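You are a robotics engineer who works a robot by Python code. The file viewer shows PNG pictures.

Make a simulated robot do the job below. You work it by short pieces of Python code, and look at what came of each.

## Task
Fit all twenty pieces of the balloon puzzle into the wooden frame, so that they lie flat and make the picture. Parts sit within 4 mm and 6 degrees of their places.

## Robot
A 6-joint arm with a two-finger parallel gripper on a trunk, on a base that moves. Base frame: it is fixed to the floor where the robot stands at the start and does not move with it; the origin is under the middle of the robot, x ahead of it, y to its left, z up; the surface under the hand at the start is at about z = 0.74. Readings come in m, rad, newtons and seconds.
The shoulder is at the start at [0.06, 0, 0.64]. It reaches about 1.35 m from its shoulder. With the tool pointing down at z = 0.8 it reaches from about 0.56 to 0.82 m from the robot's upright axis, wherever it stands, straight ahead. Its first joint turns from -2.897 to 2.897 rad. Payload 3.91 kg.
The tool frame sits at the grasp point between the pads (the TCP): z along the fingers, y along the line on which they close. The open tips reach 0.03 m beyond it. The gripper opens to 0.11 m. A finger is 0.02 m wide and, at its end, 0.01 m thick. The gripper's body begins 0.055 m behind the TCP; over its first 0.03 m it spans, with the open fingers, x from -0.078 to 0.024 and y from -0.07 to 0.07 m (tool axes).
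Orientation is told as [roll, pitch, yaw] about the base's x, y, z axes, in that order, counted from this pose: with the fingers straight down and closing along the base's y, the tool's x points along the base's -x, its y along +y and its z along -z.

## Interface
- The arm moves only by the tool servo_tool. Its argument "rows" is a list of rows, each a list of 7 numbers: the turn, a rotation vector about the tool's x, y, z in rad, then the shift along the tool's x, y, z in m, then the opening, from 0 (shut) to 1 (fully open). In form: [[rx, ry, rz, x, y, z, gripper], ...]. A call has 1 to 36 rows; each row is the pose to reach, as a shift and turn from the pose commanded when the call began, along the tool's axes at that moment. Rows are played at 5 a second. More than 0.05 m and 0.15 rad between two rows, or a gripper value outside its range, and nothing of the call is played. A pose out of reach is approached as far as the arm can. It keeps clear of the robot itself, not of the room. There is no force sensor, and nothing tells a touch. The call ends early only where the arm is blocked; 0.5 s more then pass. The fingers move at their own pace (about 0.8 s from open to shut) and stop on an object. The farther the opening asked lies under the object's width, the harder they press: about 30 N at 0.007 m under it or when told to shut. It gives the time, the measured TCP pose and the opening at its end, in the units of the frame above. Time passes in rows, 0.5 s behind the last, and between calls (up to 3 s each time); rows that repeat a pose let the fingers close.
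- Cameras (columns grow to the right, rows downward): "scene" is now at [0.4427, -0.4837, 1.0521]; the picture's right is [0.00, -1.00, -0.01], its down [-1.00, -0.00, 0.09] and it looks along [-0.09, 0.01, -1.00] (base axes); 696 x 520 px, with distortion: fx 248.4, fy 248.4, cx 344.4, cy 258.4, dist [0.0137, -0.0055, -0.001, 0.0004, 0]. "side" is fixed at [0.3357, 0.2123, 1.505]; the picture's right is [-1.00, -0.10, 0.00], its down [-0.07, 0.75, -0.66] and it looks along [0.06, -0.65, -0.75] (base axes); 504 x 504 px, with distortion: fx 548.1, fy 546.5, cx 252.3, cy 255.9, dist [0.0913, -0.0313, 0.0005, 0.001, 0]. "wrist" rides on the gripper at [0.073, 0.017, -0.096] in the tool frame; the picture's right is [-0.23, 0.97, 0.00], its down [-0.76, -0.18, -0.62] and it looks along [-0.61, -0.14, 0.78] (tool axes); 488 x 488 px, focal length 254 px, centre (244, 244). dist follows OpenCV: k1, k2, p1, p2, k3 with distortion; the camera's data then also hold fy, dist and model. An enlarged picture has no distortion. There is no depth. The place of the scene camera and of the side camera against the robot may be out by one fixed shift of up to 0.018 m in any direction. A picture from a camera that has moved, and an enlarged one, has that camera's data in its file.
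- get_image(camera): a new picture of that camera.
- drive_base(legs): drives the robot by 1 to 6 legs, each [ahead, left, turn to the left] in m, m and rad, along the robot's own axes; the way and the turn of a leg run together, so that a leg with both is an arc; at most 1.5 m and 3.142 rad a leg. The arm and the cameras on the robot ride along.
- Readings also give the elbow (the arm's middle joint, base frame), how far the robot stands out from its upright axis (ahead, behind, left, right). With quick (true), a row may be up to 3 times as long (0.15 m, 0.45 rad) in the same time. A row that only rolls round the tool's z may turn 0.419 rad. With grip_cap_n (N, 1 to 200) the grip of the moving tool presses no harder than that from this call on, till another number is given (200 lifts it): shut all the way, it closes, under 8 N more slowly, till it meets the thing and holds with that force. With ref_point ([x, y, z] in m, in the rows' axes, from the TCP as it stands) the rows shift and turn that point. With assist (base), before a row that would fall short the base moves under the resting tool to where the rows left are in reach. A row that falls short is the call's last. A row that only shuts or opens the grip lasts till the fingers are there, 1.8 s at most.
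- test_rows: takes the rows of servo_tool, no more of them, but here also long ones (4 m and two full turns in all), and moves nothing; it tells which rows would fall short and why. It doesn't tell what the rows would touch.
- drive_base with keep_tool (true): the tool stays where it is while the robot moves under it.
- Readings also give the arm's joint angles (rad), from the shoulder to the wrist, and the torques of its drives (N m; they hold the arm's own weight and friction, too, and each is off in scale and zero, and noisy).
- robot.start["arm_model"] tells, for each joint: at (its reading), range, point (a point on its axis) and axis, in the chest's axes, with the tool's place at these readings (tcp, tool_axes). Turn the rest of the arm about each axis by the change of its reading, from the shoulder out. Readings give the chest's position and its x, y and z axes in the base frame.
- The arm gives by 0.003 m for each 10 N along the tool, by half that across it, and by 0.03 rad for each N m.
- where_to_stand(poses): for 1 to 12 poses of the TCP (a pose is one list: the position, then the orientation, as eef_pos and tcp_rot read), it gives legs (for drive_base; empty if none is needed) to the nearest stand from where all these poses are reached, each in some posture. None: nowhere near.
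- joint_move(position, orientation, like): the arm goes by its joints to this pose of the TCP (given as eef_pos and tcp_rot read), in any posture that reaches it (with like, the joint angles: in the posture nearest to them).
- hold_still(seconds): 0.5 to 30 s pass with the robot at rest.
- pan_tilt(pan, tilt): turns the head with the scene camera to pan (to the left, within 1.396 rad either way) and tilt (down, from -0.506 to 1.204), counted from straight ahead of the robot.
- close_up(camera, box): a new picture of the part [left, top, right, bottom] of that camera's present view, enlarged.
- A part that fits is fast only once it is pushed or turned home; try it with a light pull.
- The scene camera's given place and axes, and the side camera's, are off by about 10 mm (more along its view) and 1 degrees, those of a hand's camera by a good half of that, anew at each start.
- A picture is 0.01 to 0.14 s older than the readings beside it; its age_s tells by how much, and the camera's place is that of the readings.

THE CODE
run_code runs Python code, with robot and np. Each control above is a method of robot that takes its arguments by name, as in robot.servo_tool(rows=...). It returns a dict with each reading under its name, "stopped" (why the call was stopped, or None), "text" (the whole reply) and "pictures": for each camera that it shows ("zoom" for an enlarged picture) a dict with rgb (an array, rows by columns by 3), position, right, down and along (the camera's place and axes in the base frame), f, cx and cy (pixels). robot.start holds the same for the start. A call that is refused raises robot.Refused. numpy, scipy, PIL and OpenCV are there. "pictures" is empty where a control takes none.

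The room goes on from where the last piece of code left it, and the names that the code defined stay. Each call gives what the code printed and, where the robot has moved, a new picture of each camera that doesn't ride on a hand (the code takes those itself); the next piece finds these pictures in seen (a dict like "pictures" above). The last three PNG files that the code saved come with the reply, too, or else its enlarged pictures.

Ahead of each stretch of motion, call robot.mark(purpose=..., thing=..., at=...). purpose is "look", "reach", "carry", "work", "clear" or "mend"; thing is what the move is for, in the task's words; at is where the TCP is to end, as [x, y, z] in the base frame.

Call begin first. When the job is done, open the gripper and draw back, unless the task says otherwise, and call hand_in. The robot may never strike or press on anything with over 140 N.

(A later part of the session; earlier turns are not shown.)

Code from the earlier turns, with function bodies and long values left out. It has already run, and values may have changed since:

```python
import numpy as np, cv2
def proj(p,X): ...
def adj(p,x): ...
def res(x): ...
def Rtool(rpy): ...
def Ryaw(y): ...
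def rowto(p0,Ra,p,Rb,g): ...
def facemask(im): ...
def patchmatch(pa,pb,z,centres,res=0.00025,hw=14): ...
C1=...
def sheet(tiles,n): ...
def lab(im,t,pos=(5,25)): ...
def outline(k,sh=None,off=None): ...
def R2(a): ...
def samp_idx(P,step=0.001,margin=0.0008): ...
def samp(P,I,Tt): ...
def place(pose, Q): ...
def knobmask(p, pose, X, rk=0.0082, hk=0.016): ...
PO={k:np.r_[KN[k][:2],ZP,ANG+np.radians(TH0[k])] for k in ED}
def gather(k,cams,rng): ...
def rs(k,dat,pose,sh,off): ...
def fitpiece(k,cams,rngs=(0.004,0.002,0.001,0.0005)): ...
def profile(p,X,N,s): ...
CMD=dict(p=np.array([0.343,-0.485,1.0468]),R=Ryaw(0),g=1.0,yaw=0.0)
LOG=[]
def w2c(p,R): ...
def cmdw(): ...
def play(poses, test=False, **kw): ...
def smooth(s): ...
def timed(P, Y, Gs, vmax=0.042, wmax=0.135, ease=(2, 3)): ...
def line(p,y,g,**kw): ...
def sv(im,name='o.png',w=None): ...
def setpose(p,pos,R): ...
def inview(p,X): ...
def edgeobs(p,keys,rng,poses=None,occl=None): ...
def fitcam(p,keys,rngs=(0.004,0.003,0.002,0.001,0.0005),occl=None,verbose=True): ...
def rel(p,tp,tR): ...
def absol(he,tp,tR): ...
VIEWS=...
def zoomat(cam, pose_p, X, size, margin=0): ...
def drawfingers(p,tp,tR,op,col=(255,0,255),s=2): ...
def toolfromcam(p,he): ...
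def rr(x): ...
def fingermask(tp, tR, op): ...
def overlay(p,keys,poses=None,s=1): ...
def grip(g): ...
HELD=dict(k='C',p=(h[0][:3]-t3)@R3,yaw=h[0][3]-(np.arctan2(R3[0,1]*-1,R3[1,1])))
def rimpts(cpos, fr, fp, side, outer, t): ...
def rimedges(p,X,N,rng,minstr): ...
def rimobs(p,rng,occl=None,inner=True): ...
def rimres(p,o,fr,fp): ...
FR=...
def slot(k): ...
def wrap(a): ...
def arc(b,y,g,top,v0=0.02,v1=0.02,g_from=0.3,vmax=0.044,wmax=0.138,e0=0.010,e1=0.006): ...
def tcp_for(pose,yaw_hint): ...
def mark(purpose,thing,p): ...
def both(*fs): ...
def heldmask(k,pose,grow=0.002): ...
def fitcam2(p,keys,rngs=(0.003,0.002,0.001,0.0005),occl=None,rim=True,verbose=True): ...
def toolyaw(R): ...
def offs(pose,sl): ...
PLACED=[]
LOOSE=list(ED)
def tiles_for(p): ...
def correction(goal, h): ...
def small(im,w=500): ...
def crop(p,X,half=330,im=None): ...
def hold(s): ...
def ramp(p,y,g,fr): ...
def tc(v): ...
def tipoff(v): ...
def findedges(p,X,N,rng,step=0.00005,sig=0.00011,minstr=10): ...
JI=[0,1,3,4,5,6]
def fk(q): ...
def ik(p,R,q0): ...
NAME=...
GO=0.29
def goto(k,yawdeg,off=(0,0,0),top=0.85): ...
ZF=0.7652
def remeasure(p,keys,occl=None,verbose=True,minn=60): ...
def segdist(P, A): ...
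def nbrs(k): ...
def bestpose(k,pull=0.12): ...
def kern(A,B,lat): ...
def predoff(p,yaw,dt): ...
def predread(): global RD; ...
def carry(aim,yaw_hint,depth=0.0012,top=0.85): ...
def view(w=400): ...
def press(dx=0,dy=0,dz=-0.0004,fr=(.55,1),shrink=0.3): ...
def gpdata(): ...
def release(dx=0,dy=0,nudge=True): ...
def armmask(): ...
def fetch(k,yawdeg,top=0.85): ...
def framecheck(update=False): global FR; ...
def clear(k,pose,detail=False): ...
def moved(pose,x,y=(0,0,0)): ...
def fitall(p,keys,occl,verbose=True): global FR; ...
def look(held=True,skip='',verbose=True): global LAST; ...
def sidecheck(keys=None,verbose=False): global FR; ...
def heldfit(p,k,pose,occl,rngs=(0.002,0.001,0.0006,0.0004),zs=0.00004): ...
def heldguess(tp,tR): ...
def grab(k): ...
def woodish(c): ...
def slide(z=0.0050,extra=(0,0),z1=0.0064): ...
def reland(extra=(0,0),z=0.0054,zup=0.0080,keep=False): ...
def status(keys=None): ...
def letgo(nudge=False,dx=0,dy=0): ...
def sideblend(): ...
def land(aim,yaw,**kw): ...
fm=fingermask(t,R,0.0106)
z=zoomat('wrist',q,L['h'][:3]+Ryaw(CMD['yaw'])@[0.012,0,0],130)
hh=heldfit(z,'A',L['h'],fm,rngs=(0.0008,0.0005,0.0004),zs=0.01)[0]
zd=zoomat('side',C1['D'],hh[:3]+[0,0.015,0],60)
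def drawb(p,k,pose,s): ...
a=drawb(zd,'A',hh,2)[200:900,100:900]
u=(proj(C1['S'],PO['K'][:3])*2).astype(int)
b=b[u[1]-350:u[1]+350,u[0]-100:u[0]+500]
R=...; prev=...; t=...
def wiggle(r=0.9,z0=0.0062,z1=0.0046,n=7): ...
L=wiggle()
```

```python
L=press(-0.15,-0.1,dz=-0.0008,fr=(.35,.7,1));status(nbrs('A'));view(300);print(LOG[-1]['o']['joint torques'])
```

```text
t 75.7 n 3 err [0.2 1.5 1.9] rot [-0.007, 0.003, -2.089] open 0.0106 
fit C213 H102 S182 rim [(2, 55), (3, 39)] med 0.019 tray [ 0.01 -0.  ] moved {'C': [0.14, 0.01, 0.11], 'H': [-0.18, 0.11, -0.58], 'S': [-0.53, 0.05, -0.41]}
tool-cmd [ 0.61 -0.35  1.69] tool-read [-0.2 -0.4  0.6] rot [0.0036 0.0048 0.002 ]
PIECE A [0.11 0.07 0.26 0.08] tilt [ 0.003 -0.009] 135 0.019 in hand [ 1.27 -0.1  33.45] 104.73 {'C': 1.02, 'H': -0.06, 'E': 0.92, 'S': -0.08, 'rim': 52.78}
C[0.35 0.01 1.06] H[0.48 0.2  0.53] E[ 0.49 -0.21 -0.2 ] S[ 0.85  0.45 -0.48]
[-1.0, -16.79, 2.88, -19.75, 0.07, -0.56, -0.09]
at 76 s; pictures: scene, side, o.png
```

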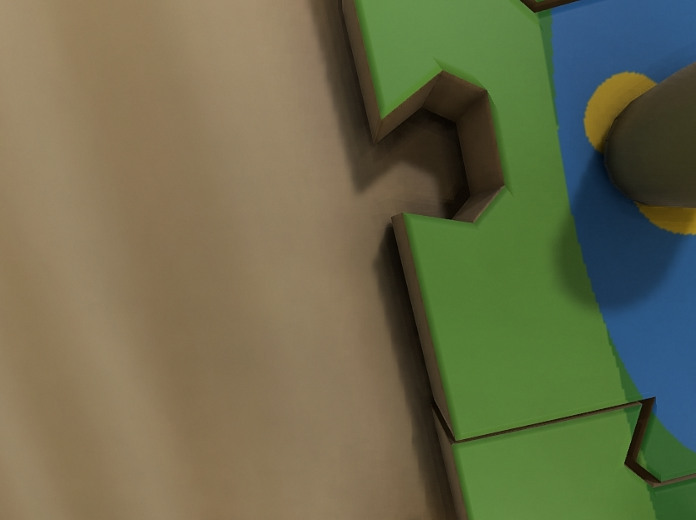

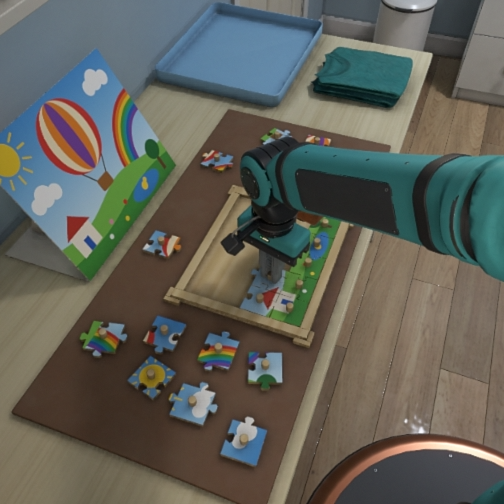

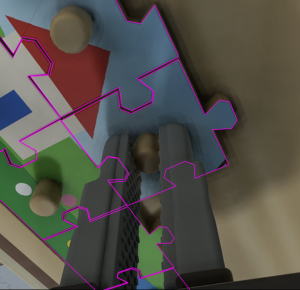

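```python
heldfit.__defaults__=((0.002,0.001,0.0006,0.0004),0.00009)
letgo();e=fetch('P',-150);sideblend();view(200)
```

```text
t 76.8 n 1 err [-1.8  2.1  2.2] rot [-0.003, 0.003, -2.088] open 0.0314 
A[ 0.15 -0.11 -0.03] C[0.33 0.01 1.08] H[0.43 0.17 0.31] E[ 0.37 -0.15 -0.15] S[ 0.75  0.42 -0.61]
t 80.1 n 15 err [-0.6  3.2  2. ] rot [0.004, -0.003, -2.612] open 0.0314 
fit P131 Q107 R9 rim [] med 0.028 tray [0. 0.] moved {}
tool-cmd [ 1.53 -0.69  1.41] tool-read [ 0.1 -1.2  0.2] rot [-0.0014  0.0014  0.0016]
knob in tool [ 0.3  0.6 34.4]
side: tray [-0.06  0.05 -0.03] [(0, 124), (1, 98), (2, 124), (3, 97)] C[0.23 0.27 0.92] H[-0.06  0.36 -0.14] E[ 0.58  0.03 -0.26] O[-0.18  0.06 -0.  ] F[-0.12 -0.29  0.27] S[ 0.59  0.46 -0.66] A[-0.1  -0.06 -0.26]
at 80 s; pictures: scene, side, o.png
```

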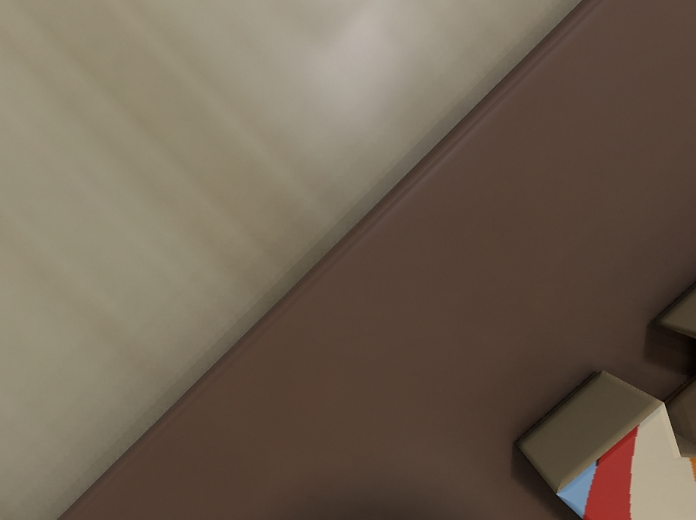

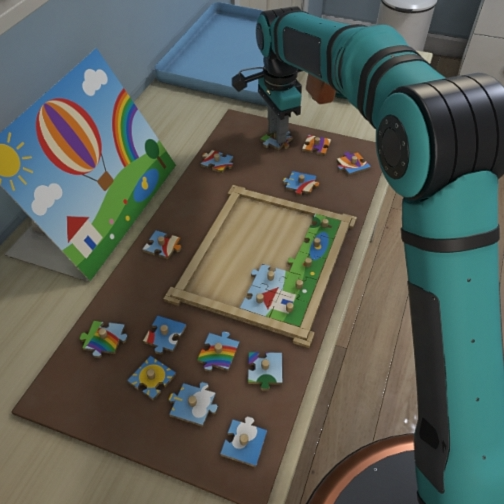

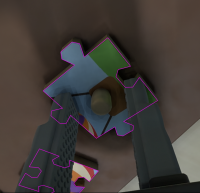

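```python
L=grab('P');aim=bestpose('P');L=land(aim,49,depth=0.001);view(300)
```

```text
t 80.9 n 1 err [-0.3  3.4  1.5] rot [0.004, -0.003, -2.612] open 0.0113 
fit Q106 rim [] med 0.019 tray [0. 0.] moved {}
tool-cmd [ 1.61  0.69 -0.27] tool-read [-0.1 -0.  -1. ] rot [-0.0045  0.0107  0.0066]
PIECE P [ 122.51 -334.05   -6.63  160.88] tilt [0.002 0.019] 108 0.03 in hand [-0.13 -0.41 34.25] 295.65 
aim P [ 0.3  -0.08  0.08] {'H': 1.16, 'E': 0.28, 'O': 1.31, 'A': 0.28, 'rim': 53.11}
pred [0.42 0.06 0.72] 0.0009 yaw 49.6
Traceback (most recent call last):
  File "code68", line 2, in <module>
    L=grab('P');aim=bestpose('P');L=land(aim,49,depth=0.001);view(300)
                                    ~~~~^^^^^^^^^^^^^^^^^^^^
  File "code59", line 5, in land
    carry(aim,yaw,**kw);L=look();k=HELD['k'];VIEWS[-1]['zfree']=bool(offs(L['h'],slot(k))[2]<6.0);status(nbrs(k));return L
    ~~~~~^^^^^^^^^^^^^^
  File "code38", line 35, in carry
    t=play(rows,test=True);assert 'every row' in t,t
                                  ^^^^^^^^^^^^^^^^
AssertionError: would fall short: row 25, 26, 27, 28, 29, 30 (row 25: joint 6 at its end (1 is at the shoulder); short by 0.005 m and 1.71 rad; another posture of the arm reaches the last pose; with assist the robot looks for a place from which the rows are in reach)
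at 81 s; pictures: scene, side, 872_zoom.png, 873_zoom.png, 874_zoom.png
```

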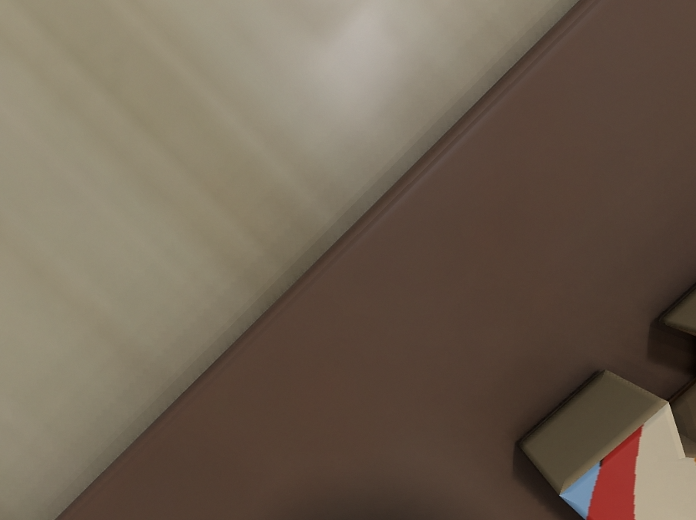

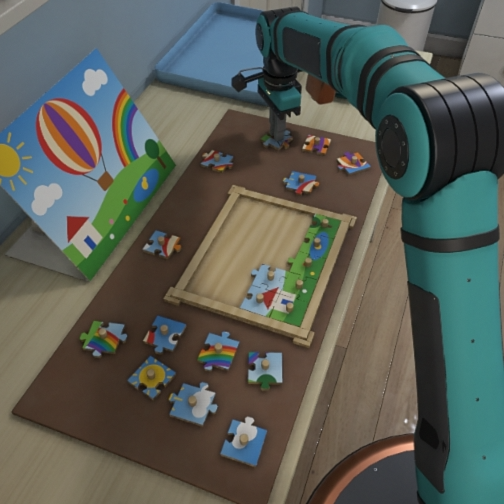

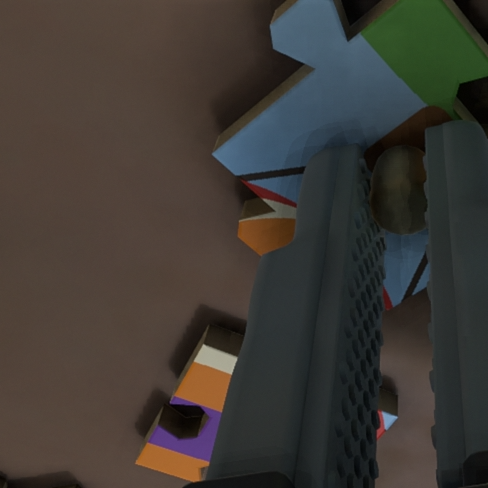

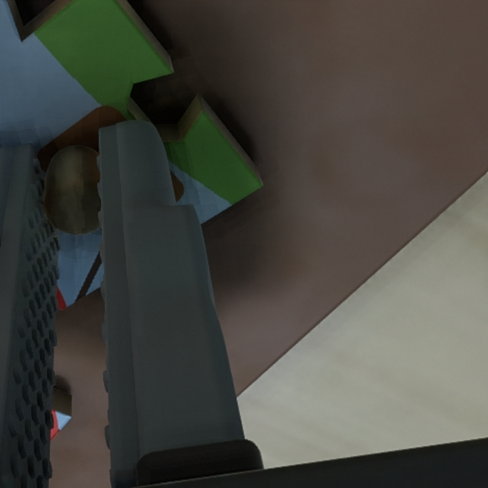

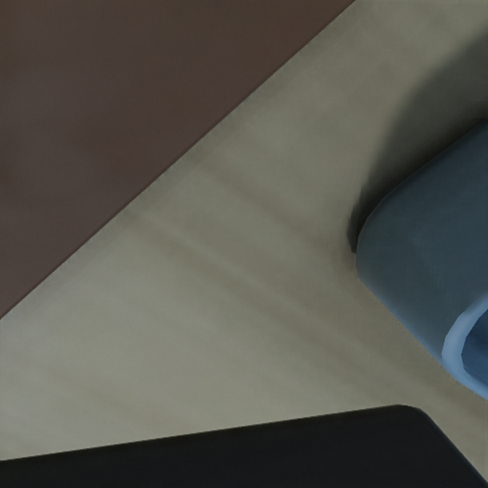

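```python
VIEWS[-1]['free']=VIEWS[-1]['zfree']=False
def play(poses,test=False,**kw):
    rows=[];prev=np.zeros(3)
    for p,y,g in poses:
        pc,Rc=w2c(p,Ryaw(y));r=np.array(rowto(CMD['p'],CMD['R'],pc,Rc,g));n=np.linalg.norm(r[:3])
        if np.linalg.norm(r[:3]-prev)>np.pi: r[:3]*=1-2*np.pi/n
        prev=r[:3].copy();rows.append([float(v) for v in r])
    if test: return robot.test_rows(rows=rows)['text']
    o=robot.servo_tool(rows=rows,**kw)
    CMD.update(p=pc,R=Rc,g=poses[-1][2],yaw=poses[-1][1])
    LOG.append(dict(p=pc.copy(),R=Rc.copy(),o={k:v for k,v in o.items() if k!='pictures'}))
    print('t',o['time'],'n',len(rows),'err',((np.array(o['eef_pos'])-pc)*1000).round(1),'open',o['opening'],'STOP '+str(o['stopped']) if o['stopped'] else '')
    assert not o['stopped'] and np.linalg.norm(np.array(o['eef_pos'])-pc)<0.012,o['text']
    return o
L=land(aim,49,depth=0.001);view(300)
```

```text
pred [ 0.44 -0.07  0.78] 0.0008 yaw 49.6
t 87.4 n 30 err [-1.1  1.   2.7] open 0.0113 
fit A70 C106 E162 F51 H174 O190 S45 rim [(0, 49), (2, 80)] med 0.019 tray [ 0. -0.] moved {'E': [-0.26, -0.07, -0.36], 'F': [0.13, 0.17, 0.04]}
tool-cmd [ 0.37 -0.84  0.82] tool-read [ 0.6 -0.3 -1.1] rot [ 0.0007  0.0022 -0.0018]
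PIECE P [-0.05 -1.05  5.93 -0.04] tilt [-0.022  0.016] 136 0.035 in hand [ 0.24 -0.14 34.36] 295.69 {'H': 1.87, 'E': -0.09, 'O': 0.66, 'A': 0.1, 'rim': 52.77}
H[0.21 0.16 0.18] E[ 0.24 -0.2  -0.57] O[-0.16 -0.03 -0.01] A[-0.04 -0.14 -0.18]
at 87 s; pictures: scene, side, o.png
```

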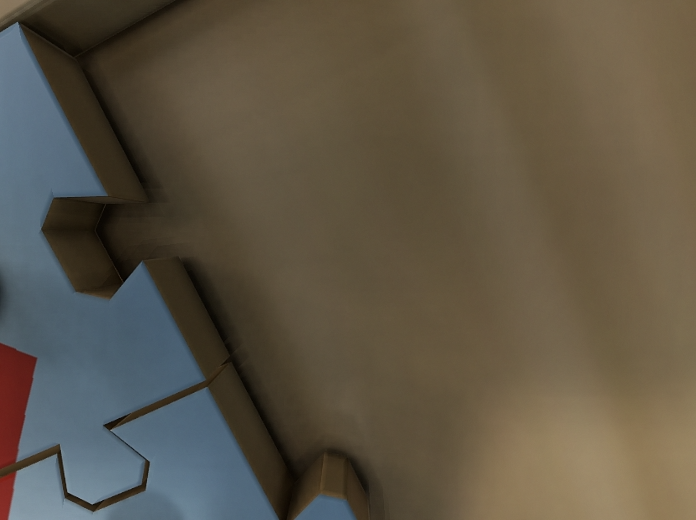

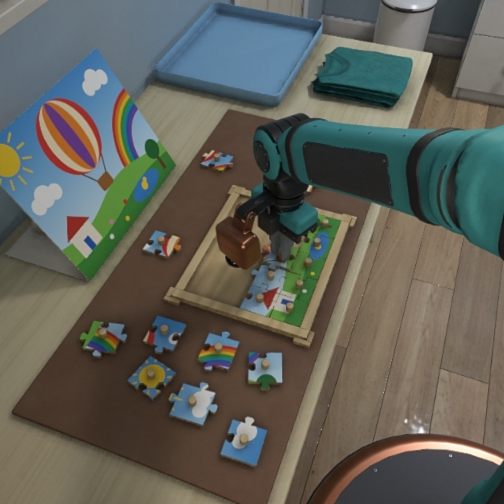

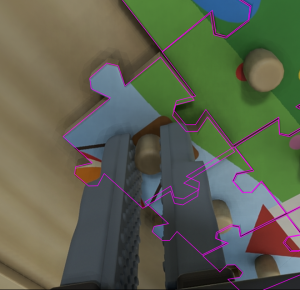

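```python
L=press(-0.1,0.0,dz=-0.0006);status(nbrs('P'));view(200)
```

```text
t 88.2 n 2 err [-2.   2.7  2. ] open 0.0113 
fit A64 C80 E179 F49 H168 O187 S18 rim [(0, 40), (2, 80)] med 0.023 tray [-0. -0.] moved {'A': [-0.36, 0.36, -0.29], 'E': [-0.81, 0.53, 0.5], 'F': [0.01, -0.14, -0.02], 'H': [-0.31, 0.01, -0.25], 'O': [0.0, -0.15, 0.03]}
tool-cmd [-0.44  0.07  1.41] tool-read [ 0.7 -1.1  0.2] rot [0.0016 0.0025 0.0001]
PIECE P [-1.04  0.49  0.08 -0.05] tilt [-0.02   0.009] 131 0.032 in hand [ 0.2 -0.2 34.3] 295.67 {'H': 0.12, 'E': -0.03, 'O': 1.26, 'A': -0.0, 'rim': 51.77}
H[-0.09  0.09 -0.07] E[-0.67  0.11 -0.07] O[-0.12 -0.18  0.03] A[-0.48  0.12 -0.47]
at 88 s; pictures: scene, side, o.png
```

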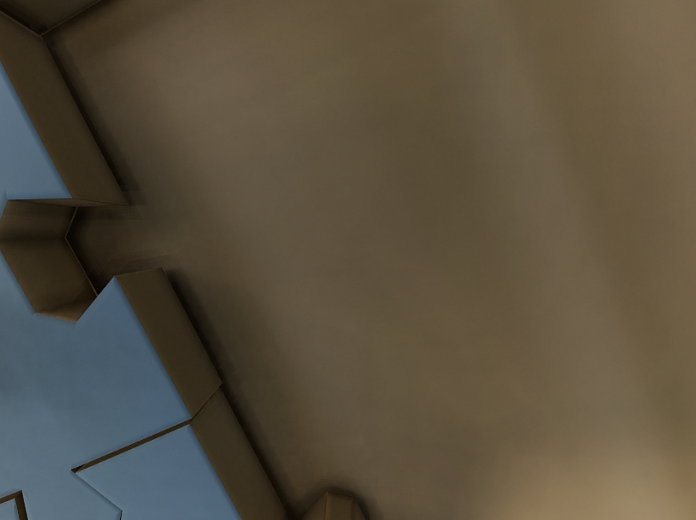

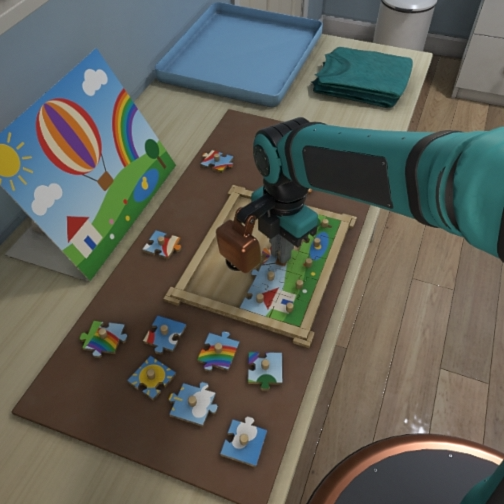

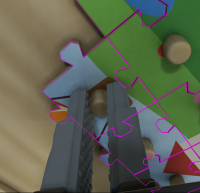

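```python
def release(dx=0,dy=0,nudge=True):
    k=HELD['k'];h=LAST['h'];goal=slot(k);goal[:2]+=R2(FR[3])@np.array([dx,dy])/1000;goal[2]=h[2]+0.0006
    p,y=correction(goal,h) if nudge else (cmdw()[0],CMD['yaw'])
    mark('clear',NAME[k],p);play(([(p,y,0)]*2 if nudge else [])+[(p,y,GO)])
    PO[k]=(goal if nudge else h).copy();PO[k][2]=ZF;PLACED.append(k);LOOSE.remove(k);HELD['k']=''
letgo(True,-0.15,-0.05);e=fetch('B',55);sideblend();view(200)
```

```text
t 89.1 n 3 err [-2.   0.4  2.2] open 0.0319 
P[-0.28 -0.05 -0.02] H[-0.13  0.06 -0.13] E[-0.69  0.11  0.08] O[-0.19 -0.15  0.04] A[-0.72  0.1  -0.42]
t 92.1 n 13 err [-0.7  0.2  2. ] open 0.0319 
fit B150 I134 J161 rim [] med 0.024 tray [0. 0.] moved {}
tool-cmd [-0.52 -0.13  1.29] tool-read [-0.3  0.2 -0.3] rot [ 0.0019 -0.0014 -0.0026]
knob in tool [-1.3  0.7 33.3]
side: tray [0. 0. 0.] [] C?[ 0.14 -0.01  0.82] H?[-0.13  0.06 -0.13] E?[-0.69  0.11  0.08] O?[-0.19 -0.15  0.04] F?[-0.15 -0.41  0.28] S?[ 0.57  0.33 -0.54] A?[-0.72  0.1  -0.42] P?[-0.28 -0.05 -0.02]
at 92 s; pictures: scene, side, o.png
```

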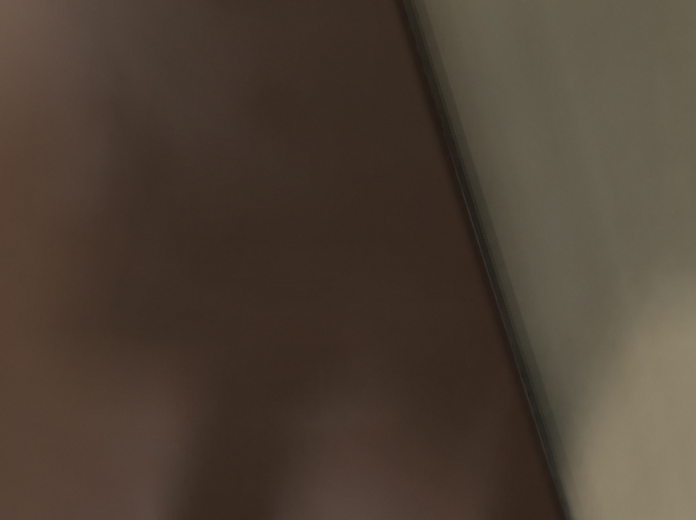

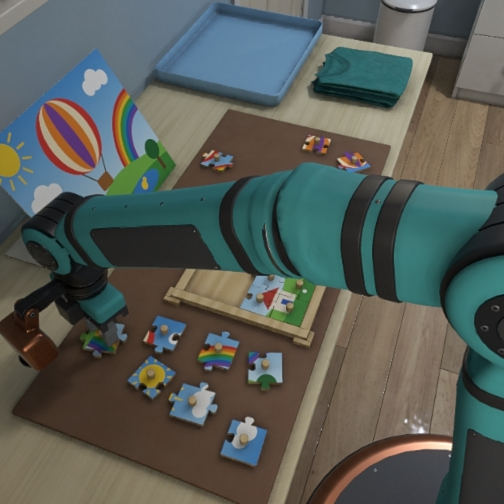

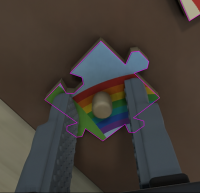

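```python
def grab2(k):
    L=grab(k);VIEWS[-1]['free']=VIEWS[-1]['zfree']=False;return bestpose(k)
aim=grab2('B');L=land(aim,-137,depth=0.001);view(300)
```

```text
t 93.0 n 1 err [-0.4  0.4  2.4] open 0.0107 
fit I136 J160 rim [] med 0.015 tray [0. 0.] moved {}
tool-cmd [-0.22  0.    1.66] tool-read [-0.3  0.2 -0.3] rot [ 0.0036  0.0003 -0.0026]
PIECE B [ 211.88  308.16   -4.72 -167.65] tilt [-0.007 -0.001] 139 0.026 in hand [-1.3  -0.18 33.28] 122.65 
aim B [-0.23 -0.04  0.13] {'E': 1.24, 'O': 0.49, 'F': 1.02, 'P': 0.49, 'rim': 42.08}
pred [ 0.59 -0.67  0.8 ] 0.0006 yaw -137.4
t 99.2 n 29 err [-0.   0.2  3.2] open 0.0107 
fit A150 E204 H128 O90 P184 Q12 S15 rim [(1, 56), (2, 57)] med 0.02 tray [-0.14 -0.05] moved {'A': [0.22, 0.05, -0.03], 'E': [0.26, -0.02, 0.03], 'H': [-0.2, 0.15, -0.09], 'O': [-0.15, 0.05, -0.03]}
tool-cmd [ 1.16 -0.65  1.34] tool-read [ 0.1  1.  -1. ] rot [0.0005 0.0051 0.0029]
PIECE B [0.2  0.1  6.42 0.27] tilt [0.01  0.006] 117 0.018 in hand [-1.41 -0.22 33.4 ] 122.63 {'E': 1.31, 'O': 0.23, 'F': 1.44, 'P': 0.25, 'rim': 42.43}
E[-0.43  0.15  0.11] O[-0.35 -0.14  0.01] F[-0.15 -0.41  0.28] P[-0.25  0.02  0.11]
at 99 s; pictures: scene, side, o.png
```

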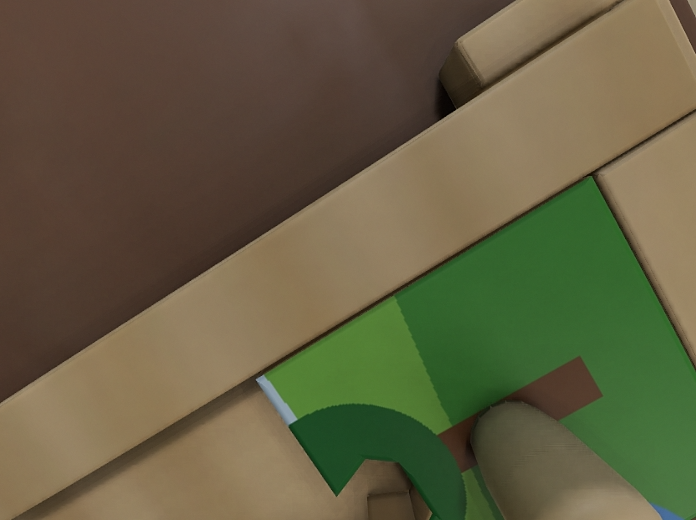

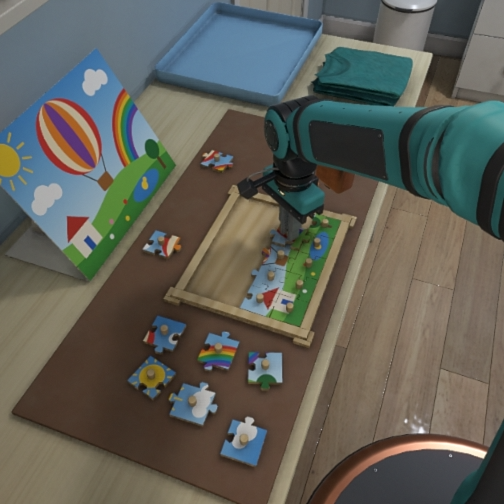

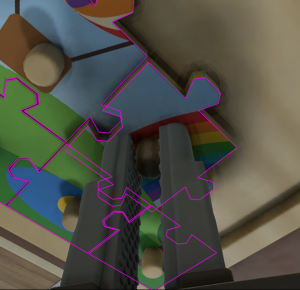

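```python
L=press(-0.1,-0.15,dz=-0.0006);status(nbrs('B'));view(200)
```

```text
t 99.9 n 2 err [-1.1  1.6  1.9] open 0.0107 
fit A138 E205 H119 O79 P182 S7 rim [(1, 41), (2, 52)] med 0.017 tray [ 0. -0.] moved {'P': [-0.08, 0.06, -0.21]}
tool-cmd [ 0.47 -0.63  1.55] tool-read [ 0.5 -0.4  0.5] rot [0.0006 0.0048 0.0061]
PIECE B [-0.64 -0.34  0.19  0.27] tilt [0.005 0.005] 121 0.011 in hand [-1.46 -0.19 33.39] 122.59 {'E': 1.28, 'O': 0.03, 'F': 0.51, 'P': 0.05, 'rim': 41.67}
E[-0.4   0.19  0.11] O[-0.27 -0.15  0.11] F[-0.15 -0.41  0.28] P[-0.34  0.06 -0.11]
at 100 s; pictures: scene, side, o.png
```

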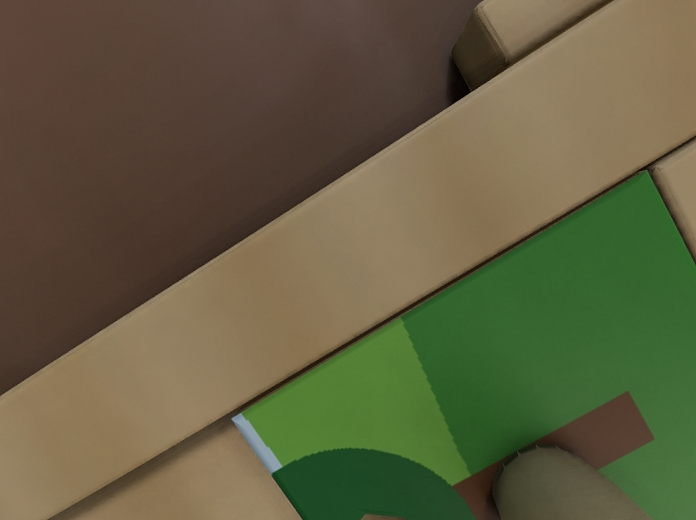

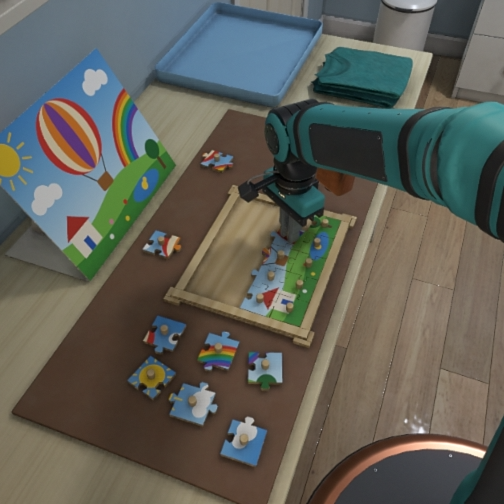

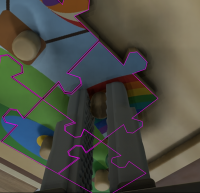

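```python
letgo();e=fetch('N',-105);sideblend();view(200)
```

```text
t 100.4 n 1 err [-1.   1.7  1.4] open 0.0318 
B[-0.68 -0.12  0.15] E[-0.39  0.19  0.11] O[-0.16 -0.15  0.24] F[ 0.04 -0.28  0.26] P[-0.34  0.06 -0.13]
t 103.4 n 12 err [-0.3  2.7  2.1] open 0.0318 
fit K68 L245 M56 N144 rim [] med 0.023 tray [0. 0.] moved {}
tool-cmd [0.29 1.66 1.76] tool-read [ 0.3 -0.3  0.4] rot [ 0.0017  0.005  -0.001 ]
knob in tool [-1.1 -0.2 33.2]
side: tray [0.17 0.04 0.02] [(0, 30), (3, 8)] C?[ 0.01 -0.02  0.8 ] H?[-0.5   0.2  -0.23] E?[-0.57  0.19  0.09] O?[-0.35 -0.15  0.22] F?[-0.18 -0.29  0.24] S?[ 0.42  0.24 -0.59] A?[-0.63  0.24 -0.46] P?[-0.52  0.04 -0.15] B?[-0.88 -0.15  0.13]
at 103 s; pictures: scene, side, o.png
```

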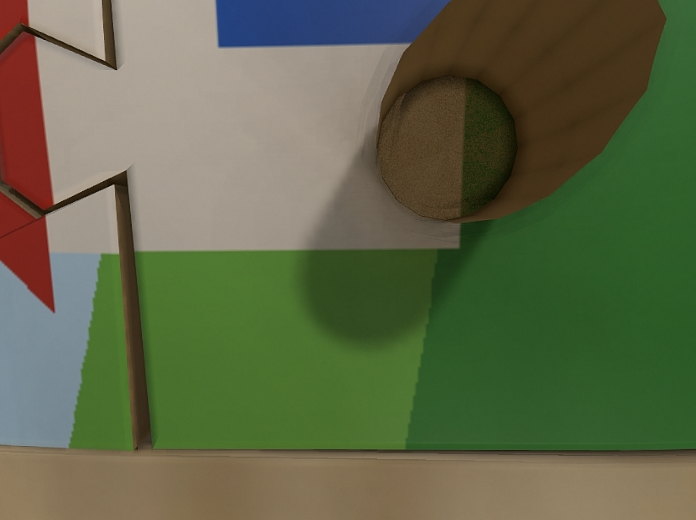

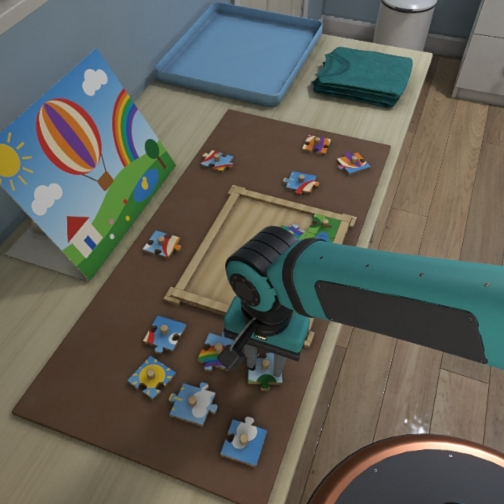

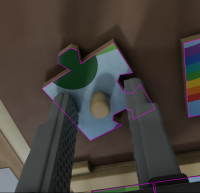

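```python
def sideblend():
    global FR
    old={k:offs(PO[k],slot(k)) for k in PLACED};P0={k:PO[k].copy() for k in PLACED};F0=FR.copy()
    g=place(FR,np.array([[a,b] for a in (-.1,0,.1) for b in (-.13,0,.13)]))
    if armmask()(C1['D'],g).mean()<0.6: print('side: hidden');return
    sidecheck()
    for k in PLACED:
        e=old[k] if np.array_equal(P0[k],PO[k]) else (old[k]+offs(PO[k],slot(k)))/2
        s=slot(k);PO[k]=np.r_[s[:2]+R2(s[3])@e[:2]/1000,ZF,s[3]+np.radians(e[3])]
aim=grab2('N');L=land(aim,-34,depth=0.001);view(300)
```

```text
t 103.9 n 1 err [-0.5  2.7  2. ] open 0.0104 
fit K68 L248 M56 rim [] med 0.019 tray [0. 0.] moved {}
tool-cmd [0.18 1.69 1.66] tool-read [ 0.4 -0.3  0.4] rot [ 0.0022  0.0058 -0.0011]
PIECE N [-50.17 320.69  -5.08 -70.36] tilt [ 0.    -0.003] 131 0.018 in hand [-1.25 -0.09 33.01] 19.85 
aim N [-0.33 -0.06  0.3 ] {'O': 0.76, 'F': 0.29, 'B': 0.29, 'rim': 0.54}
pred [ 0.61 -0.6   0.26] 0.0006 yaw -34.4
t 107.2 n 14 err [-1.8  1.3  1.7] open 0.0104 
fit B190 E97 F158 O155 P188 Q115 T83 rim [(1, 32), (2, 20)] med 0.029 tray [0.06 0.11] moved {'F': [-0.6, 0.22, -0.2]}
tool-cmd [-0.03 -0.5   1.21] tool-read [0.5 0.2 0.4] rot [ 0.0037 -0.001  -0.0012]
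PIECE N [-0.9  -0.17  6.85  0.24] tilt [ 0.008 -0.007] 124 0.044 in hand [-1.33 -0.1  33.1 ] 19.88 {'O': 0.88, 'F': 0.29, 'B': 0.16, 'rim': 0.45}
O[-0.35 -0.08  0.24] F[-0.7  -0.23  0.05] B[-0.74 -0.03  0.14]
at 107 s; pictures: scene, side, o.png
```

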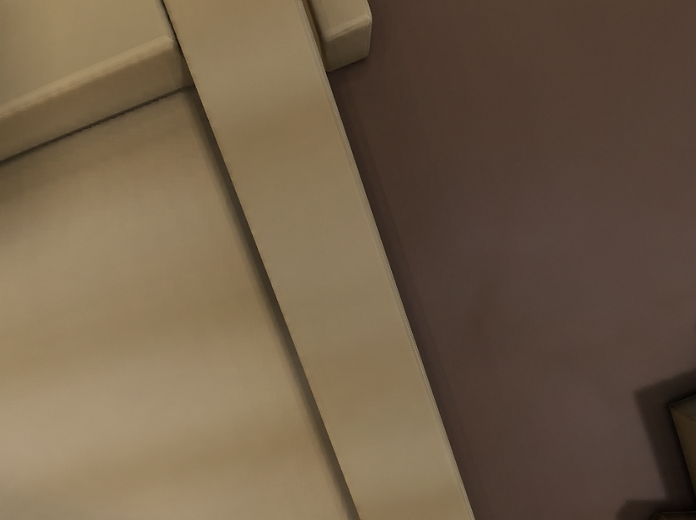

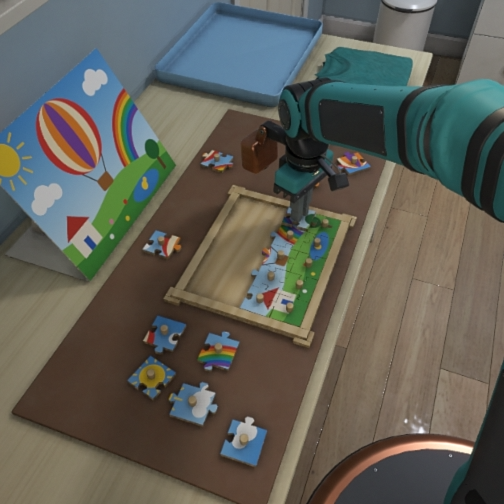

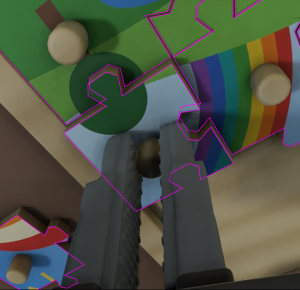

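```python
def press2(dx=0,dy=0,dz=-0.0006):
    k=HELD['k'];goal=slot(k);goal[:2]+=R2(FR[3])@np.array([dx,dy])/1000;goal[2]+=dz
    p,y=tcp_for(goal,CMD['yaw']);m,dyaw=predoff(p,y,0.8);p=p-m;y-=dyaw
    a=cmdw()[0];y0=CMD['yaw']
    rows=[(np.r_[a[:2]+f*(p[:2]-a[:2]),a[2]+g*(p[2]-a[2])],y0+f*(y-y0),0) for f,g in ((0.2,0.4),(0.8,0.75),(1,1))]
    mark('work',NAME[k],p);play(rows);L=look();VIEWS[-1]['zfree']=False;status(nbrs(k));return L
L=press2(-0.25,0.0);view(200)
```

```text
t 108.1 n 3 err [-1.8  1.3  3. ] open 0.0104 
fit B188 E94 F165 O142 P181 Q113 T67 rim [(1, 31), (2, 20)] med 0.028 tray [0.07 0.04] moved {}
tool-cmd [ 0.01 -0.18  1.66] tool-read [ 0.5  0.5 -0.4] rot [ 0.0034 -0.0013  0.0042]
PIECE N [-0.59  0.38  0.75  0.38] tilt [ 0.008 -0.001] 120 0.035 in hand [-1.28 -0.05 33.14] 20.05 {'O': 0.43, 'F': 0.11, 'B': 0.1, 'rim': 0.94}
O[-0.38 -0.05  0.23] F[-0.78 -0.21  0.02] B[-0.77 -0.    0.15]
at 108 s; pictures: scene, side, o.png
```

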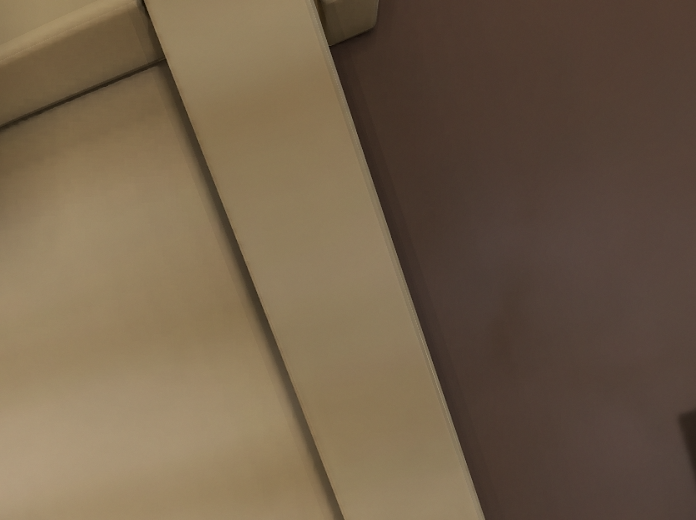

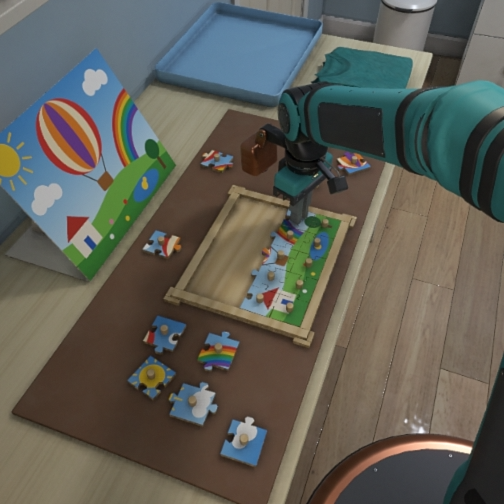

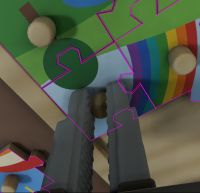

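```python
letgo();e=fetch('K',-45);sideblend();view(200)
```

```text
t 108.7 n 1 err [-1.9  1.   2.5] open 0.0317 
N[-0.65  0.46  0.15] O[-0.41 -0.04  0.24] F[-0.76 -0.19  0.04] B[-0.82  0.05  0.2 ]
t 112.2 n 15 err [-0.9  0.8  3.3] open 0.0317 
fit C26 I28 K146 L94 M145 S23 rim [] med 0.02 tray [0.   0.14] moved {}
tool-cmd [-0.17  0.7   2.07] tool-read [ 0.6  0.3 -0.6] rot [-0.0005 -0.0005  0.0009]
knob in tool [ 1.   0.4 33.6]
side: hidden
at 112 s; pictures: scene, side, o.png
```

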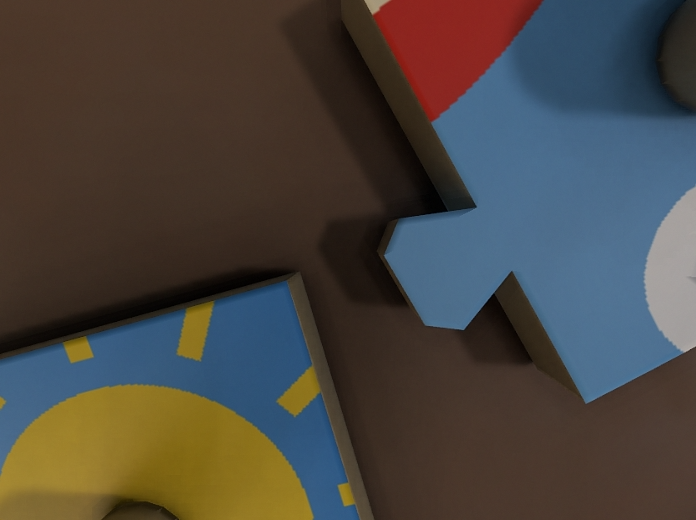

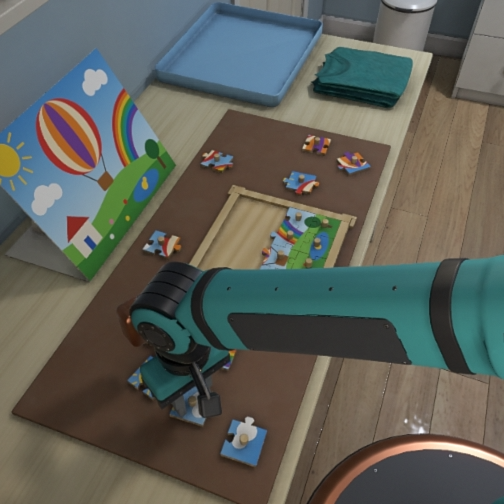

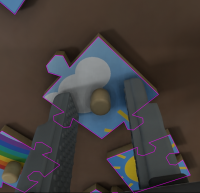

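```python
status();aim=grab2('K');L=land(aim,-48,depth=0.001);view(300)
```

```text
C[0.08 0.06 0.86] H[-0.42  0.21 -0.22] E[-0.58  0.29  0.12] O[-0.41 -0.04  0.24] F[-0.76 -0.19  0.04] S[ 0.45  0.32 -0.59] A[-0.55  0.25 -0.45] P[-0.47  0.21 -0.13] B[-0.82  0.05  0.2 ] N[-0.65  0.46  0.15]
t 112.7 n 1 err [-0.9  1.1  3.4] open 0.0107 
fit C26 I44 L109 M146 S23 rim [] med 0.028 tray [-0.02  0.01] moved {}
tool-cmd [-0.18  0.89  1.94] tool-read [ 0.6  0.2 -0.8] rot [-0.      0.0002  0.0005]
PIECE K [-23.92 205.71  -5.09   2.95] tilt [-0.012  0.011] 135 0.014 in hand [ 0.84 -0.26 33.39] 33.03 
aim K [ 0.39 -0.19 -0.55] {'S': 0.52, 'A': 1.22, 'rim': 0.67}
pred [0.1  0.06 0.92] 0.0006 yaw -48.5
t 115.2 n 11 err [-0.7  1.3  3.1] open 0.0107 
fit A217 B178 C137 E125 F18 H128 J122 L112 N34 O79 P244 S175 rim [(0, 13), (3, 55)] med 0.029 tray [-0.21 -0.41] moved {'A': [-0.06, 0.17, 0.04], 'O': [-0.29, 0.09, -0.07], 'S': [0.12, 0.07, -0.15]}
tool-cmd [-0.04  1.04  2.19] tool-read [-0.2  0.8 -0.2] rot [0.0016 0.0033 0.0044]
PIECE K [ 0.04  1.16  7.31 -0.47] tilt [-0.006  0.008] 129 0.017 in hand [ 0.76 -0.25 33.36] 32.89 {'S': -0.76, 'A': 1.94, 'rim': -0.64}
S[ 0.52  0.42 -0.73] A[-0.66  0.4  -0.41]
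at 115 s; pictures: scene, side, o.png
```

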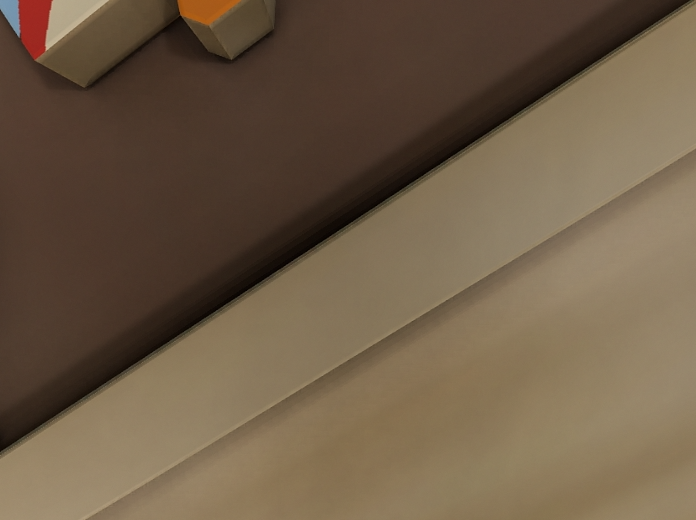

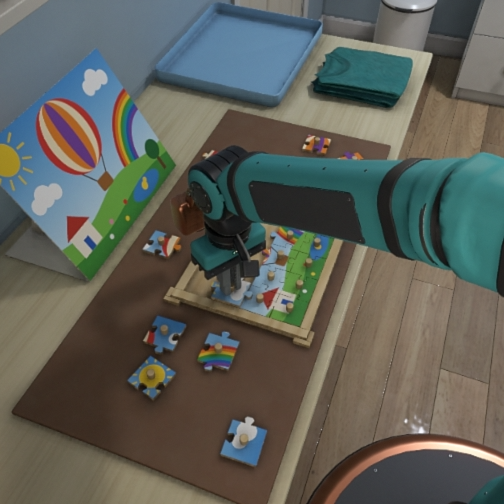

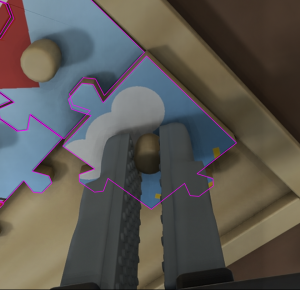

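```python
L=reland(extra=(0.1,0),z=0.0052,zup=0.0078);status(nbrs('K'));view(200)
```

```text
aim K [ 0.5  -0.2  -0.66] {'S': 0.52, 'A': 1.33, 'rim': 0.63}
t 116.2 n 3 err [-0.9  1.7  2. ] open 0.0107 
fit A221 B178 C133 E124 F18 H113 J101 L100 N36 O75 P246 S178 rim [(0, 11), (3, 55)] med 0.026 tray [-0.01 -0.04] moved {}
tool-cmd [-0.46  0.52  1.33] tool-read [-0.3 -0.   0.1] rot [-0.0015  0.001  -0.0008]
PIECE K [ 0.32 -0.69  5.61 -1.31] tilt [0.007 0.019] 130 0.021 in hand [ 0.85 -0.25 33.36] 32.56 {'S': 0.28, 'A': 0.84, 'rim': 0.84}
S[ 0.4   0.42 -0.82] A[-0.67  0.41 -0.42]
at 116 s; pictures: scene, side, o.png
```

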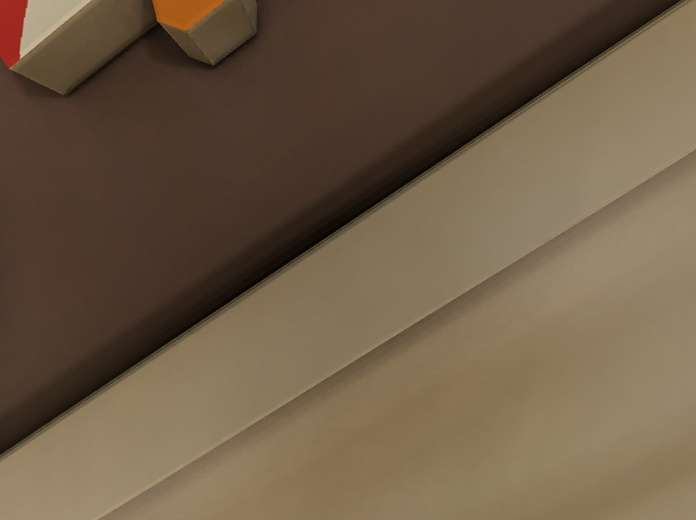

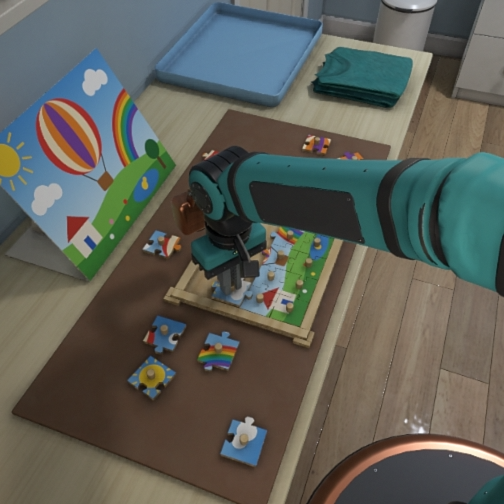

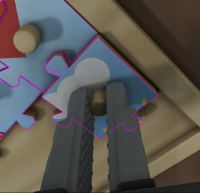

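```python
L=press2(-0.45,0.1);view(200)
```

```text
t 117.1 n 3 err [-1.5  1.7  2.8] open 0.0107 
fit A222 B160 C131 E118 H121 J97 L108 N10 O61 P241 S181 rim [(3, 53)] med 0.026 tray [-0.13  0.03] moved {'A': [0.15, -0.02, -0.01], 'C': [-0.22, 0.2, -0.52], 'E': [0.14, 0.01, -0.03], 'H': [0.2, 0.01, -0.09], 'P': [0.13, -0.02, -0.03], 'S': [-0.68, 0.23, 0.07]}
tool-cmd [-0.28  0.62  2.09] tool-read [0.4 0.1 0.1] rot [-0.0005  0.0018 -0.0053]
PIECE K [-0.38  0.28  0.44 -0.39] tilt [0.011 0.029] 130 0.012 in hand [ 0.9  -0.25 33.51] 32.54 {'S': 0.26, 'A': 0.86, 'rim': 0.28}
S[-0.31  0.47 -0.75] A[-0.53  0.43 -0.43]
at 117 s; pictures: scene, side, o.png
```

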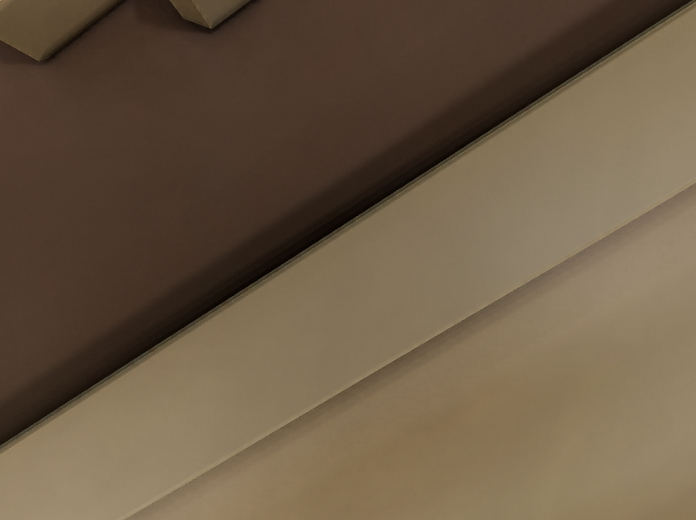

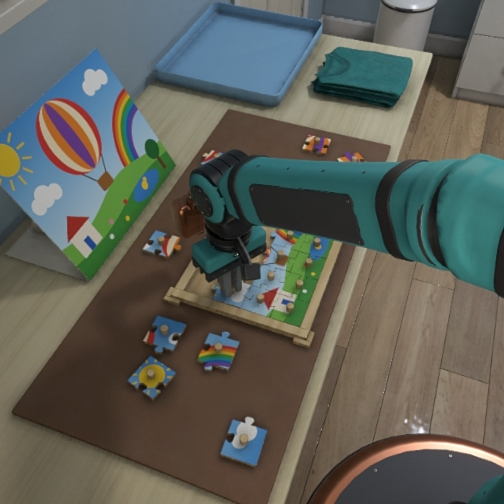

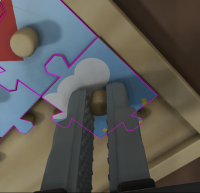

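```python
letgo();e=fetch('D',-95,top=0.842);sideblend();view(200)
```

```text
t 117.7 n 1 err [-1.4  0.3  1.9] open 0.0316 
K[-0.54  0.43 -0.31] S[-0.35  0.48 -0.69] A[-0.5   0.43 -0.42]
t 120.1 n 10 err [-0.6  1.3  1.6] open 0.0316 
fit D138 rim [(0, 74)] med 0.019 tray [ 0.06 -0.02] moved {}
tool-cmd [1.17 0.29 0.71] tool-read [ 0.7  0.2 -0.3] rot [ 0.0003  0.0043 -0.0039]
knob in tool [-0.3 -0.5 33. ]
side: hidden
at 120 s; pictures: scene, side, o.png
```

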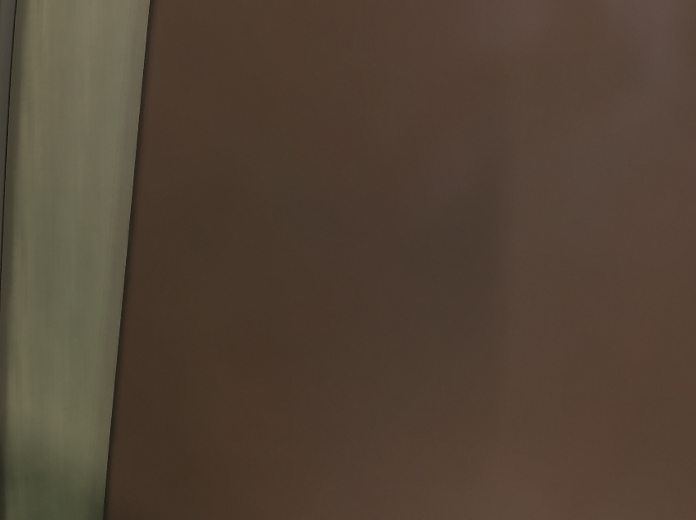

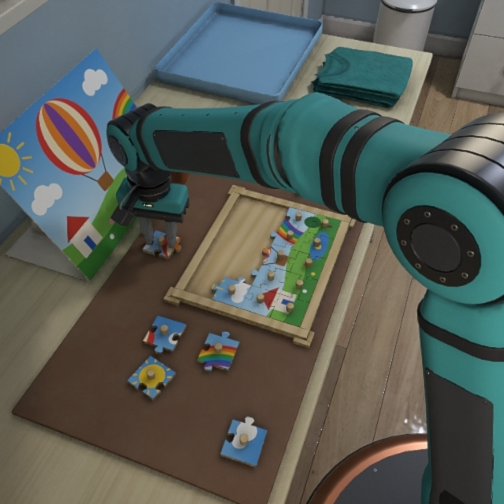

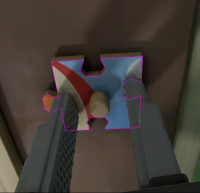

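```python
aim=grab2('D');L=land(aim,-5,depth=0.001);view(300)
```

```text
t 120.7 n 1 err [-0.7  1.6  2. ] open 0.0106 
fit  rim [(0, 79)] med 0.008 tray [ 0. -0.] moved {}
tool-cmd [0.45 0.16 1.3 ] tool-read [ 0.1 -0.2 -0.1] rot [-0.0021 -0.0001 -0.0028]
PIECE D [165.11  -9.41  -4.52 -89.98] tilt [-0.001 -0.012] 133 0.034 in hand [-0.37 -0.03 32.99] -9.66 
aim D [-0.59  0.37 -0.08] {'S': 0.76, 'A': 0.33, 'P': 0.84, 'K': 0.33, 'rim': 52.47}
pred [0.09 0.09 0.69] 0.0003 yaw -5.3
t 124.5 n 16 err [-0.3  0.5  2.3] open 0.0105 
fit A173 B136 C63 E99 H50 J61 K165 L30 O17 P261 S244 rim [(0, 47), (3, 76)] med 0.026 tray [0.05 0.11] moved {'A': [-0.1, -0.16, -0.08], 'B': [-0.21, -0.07, -0.08], 'K': [-0.16, -0.22, -0.02], 'P': [-0.12, -0.18, -0.06], 'S': [-0.1, -0.17, -0.06]}
tool-cmd [-0.52 -0.9   0.72] tool-read [-1.2 -0.1 -0.8] rot [ 0.0022 -0.0021 -0.0015]
PIECE D [-0.83 -0.76  5.96 -0.16] tilt [ 0.014 -0.001] 130 0.023 in hand [-0.42 -0.01 33.05] -9.61 {'S': 1.34, 'A': -0.17, 'P': 0.08, 'K': 0.09, 'rim': 53.57}
S[-0.4   0.3  -0.75] A[-0.56  0.24 -0.5 ] P[-0.5   0.06 -0.2 ] K[-0.64  0.18 -0.33]
at 125 s; pictures: scene, side, o.png
```

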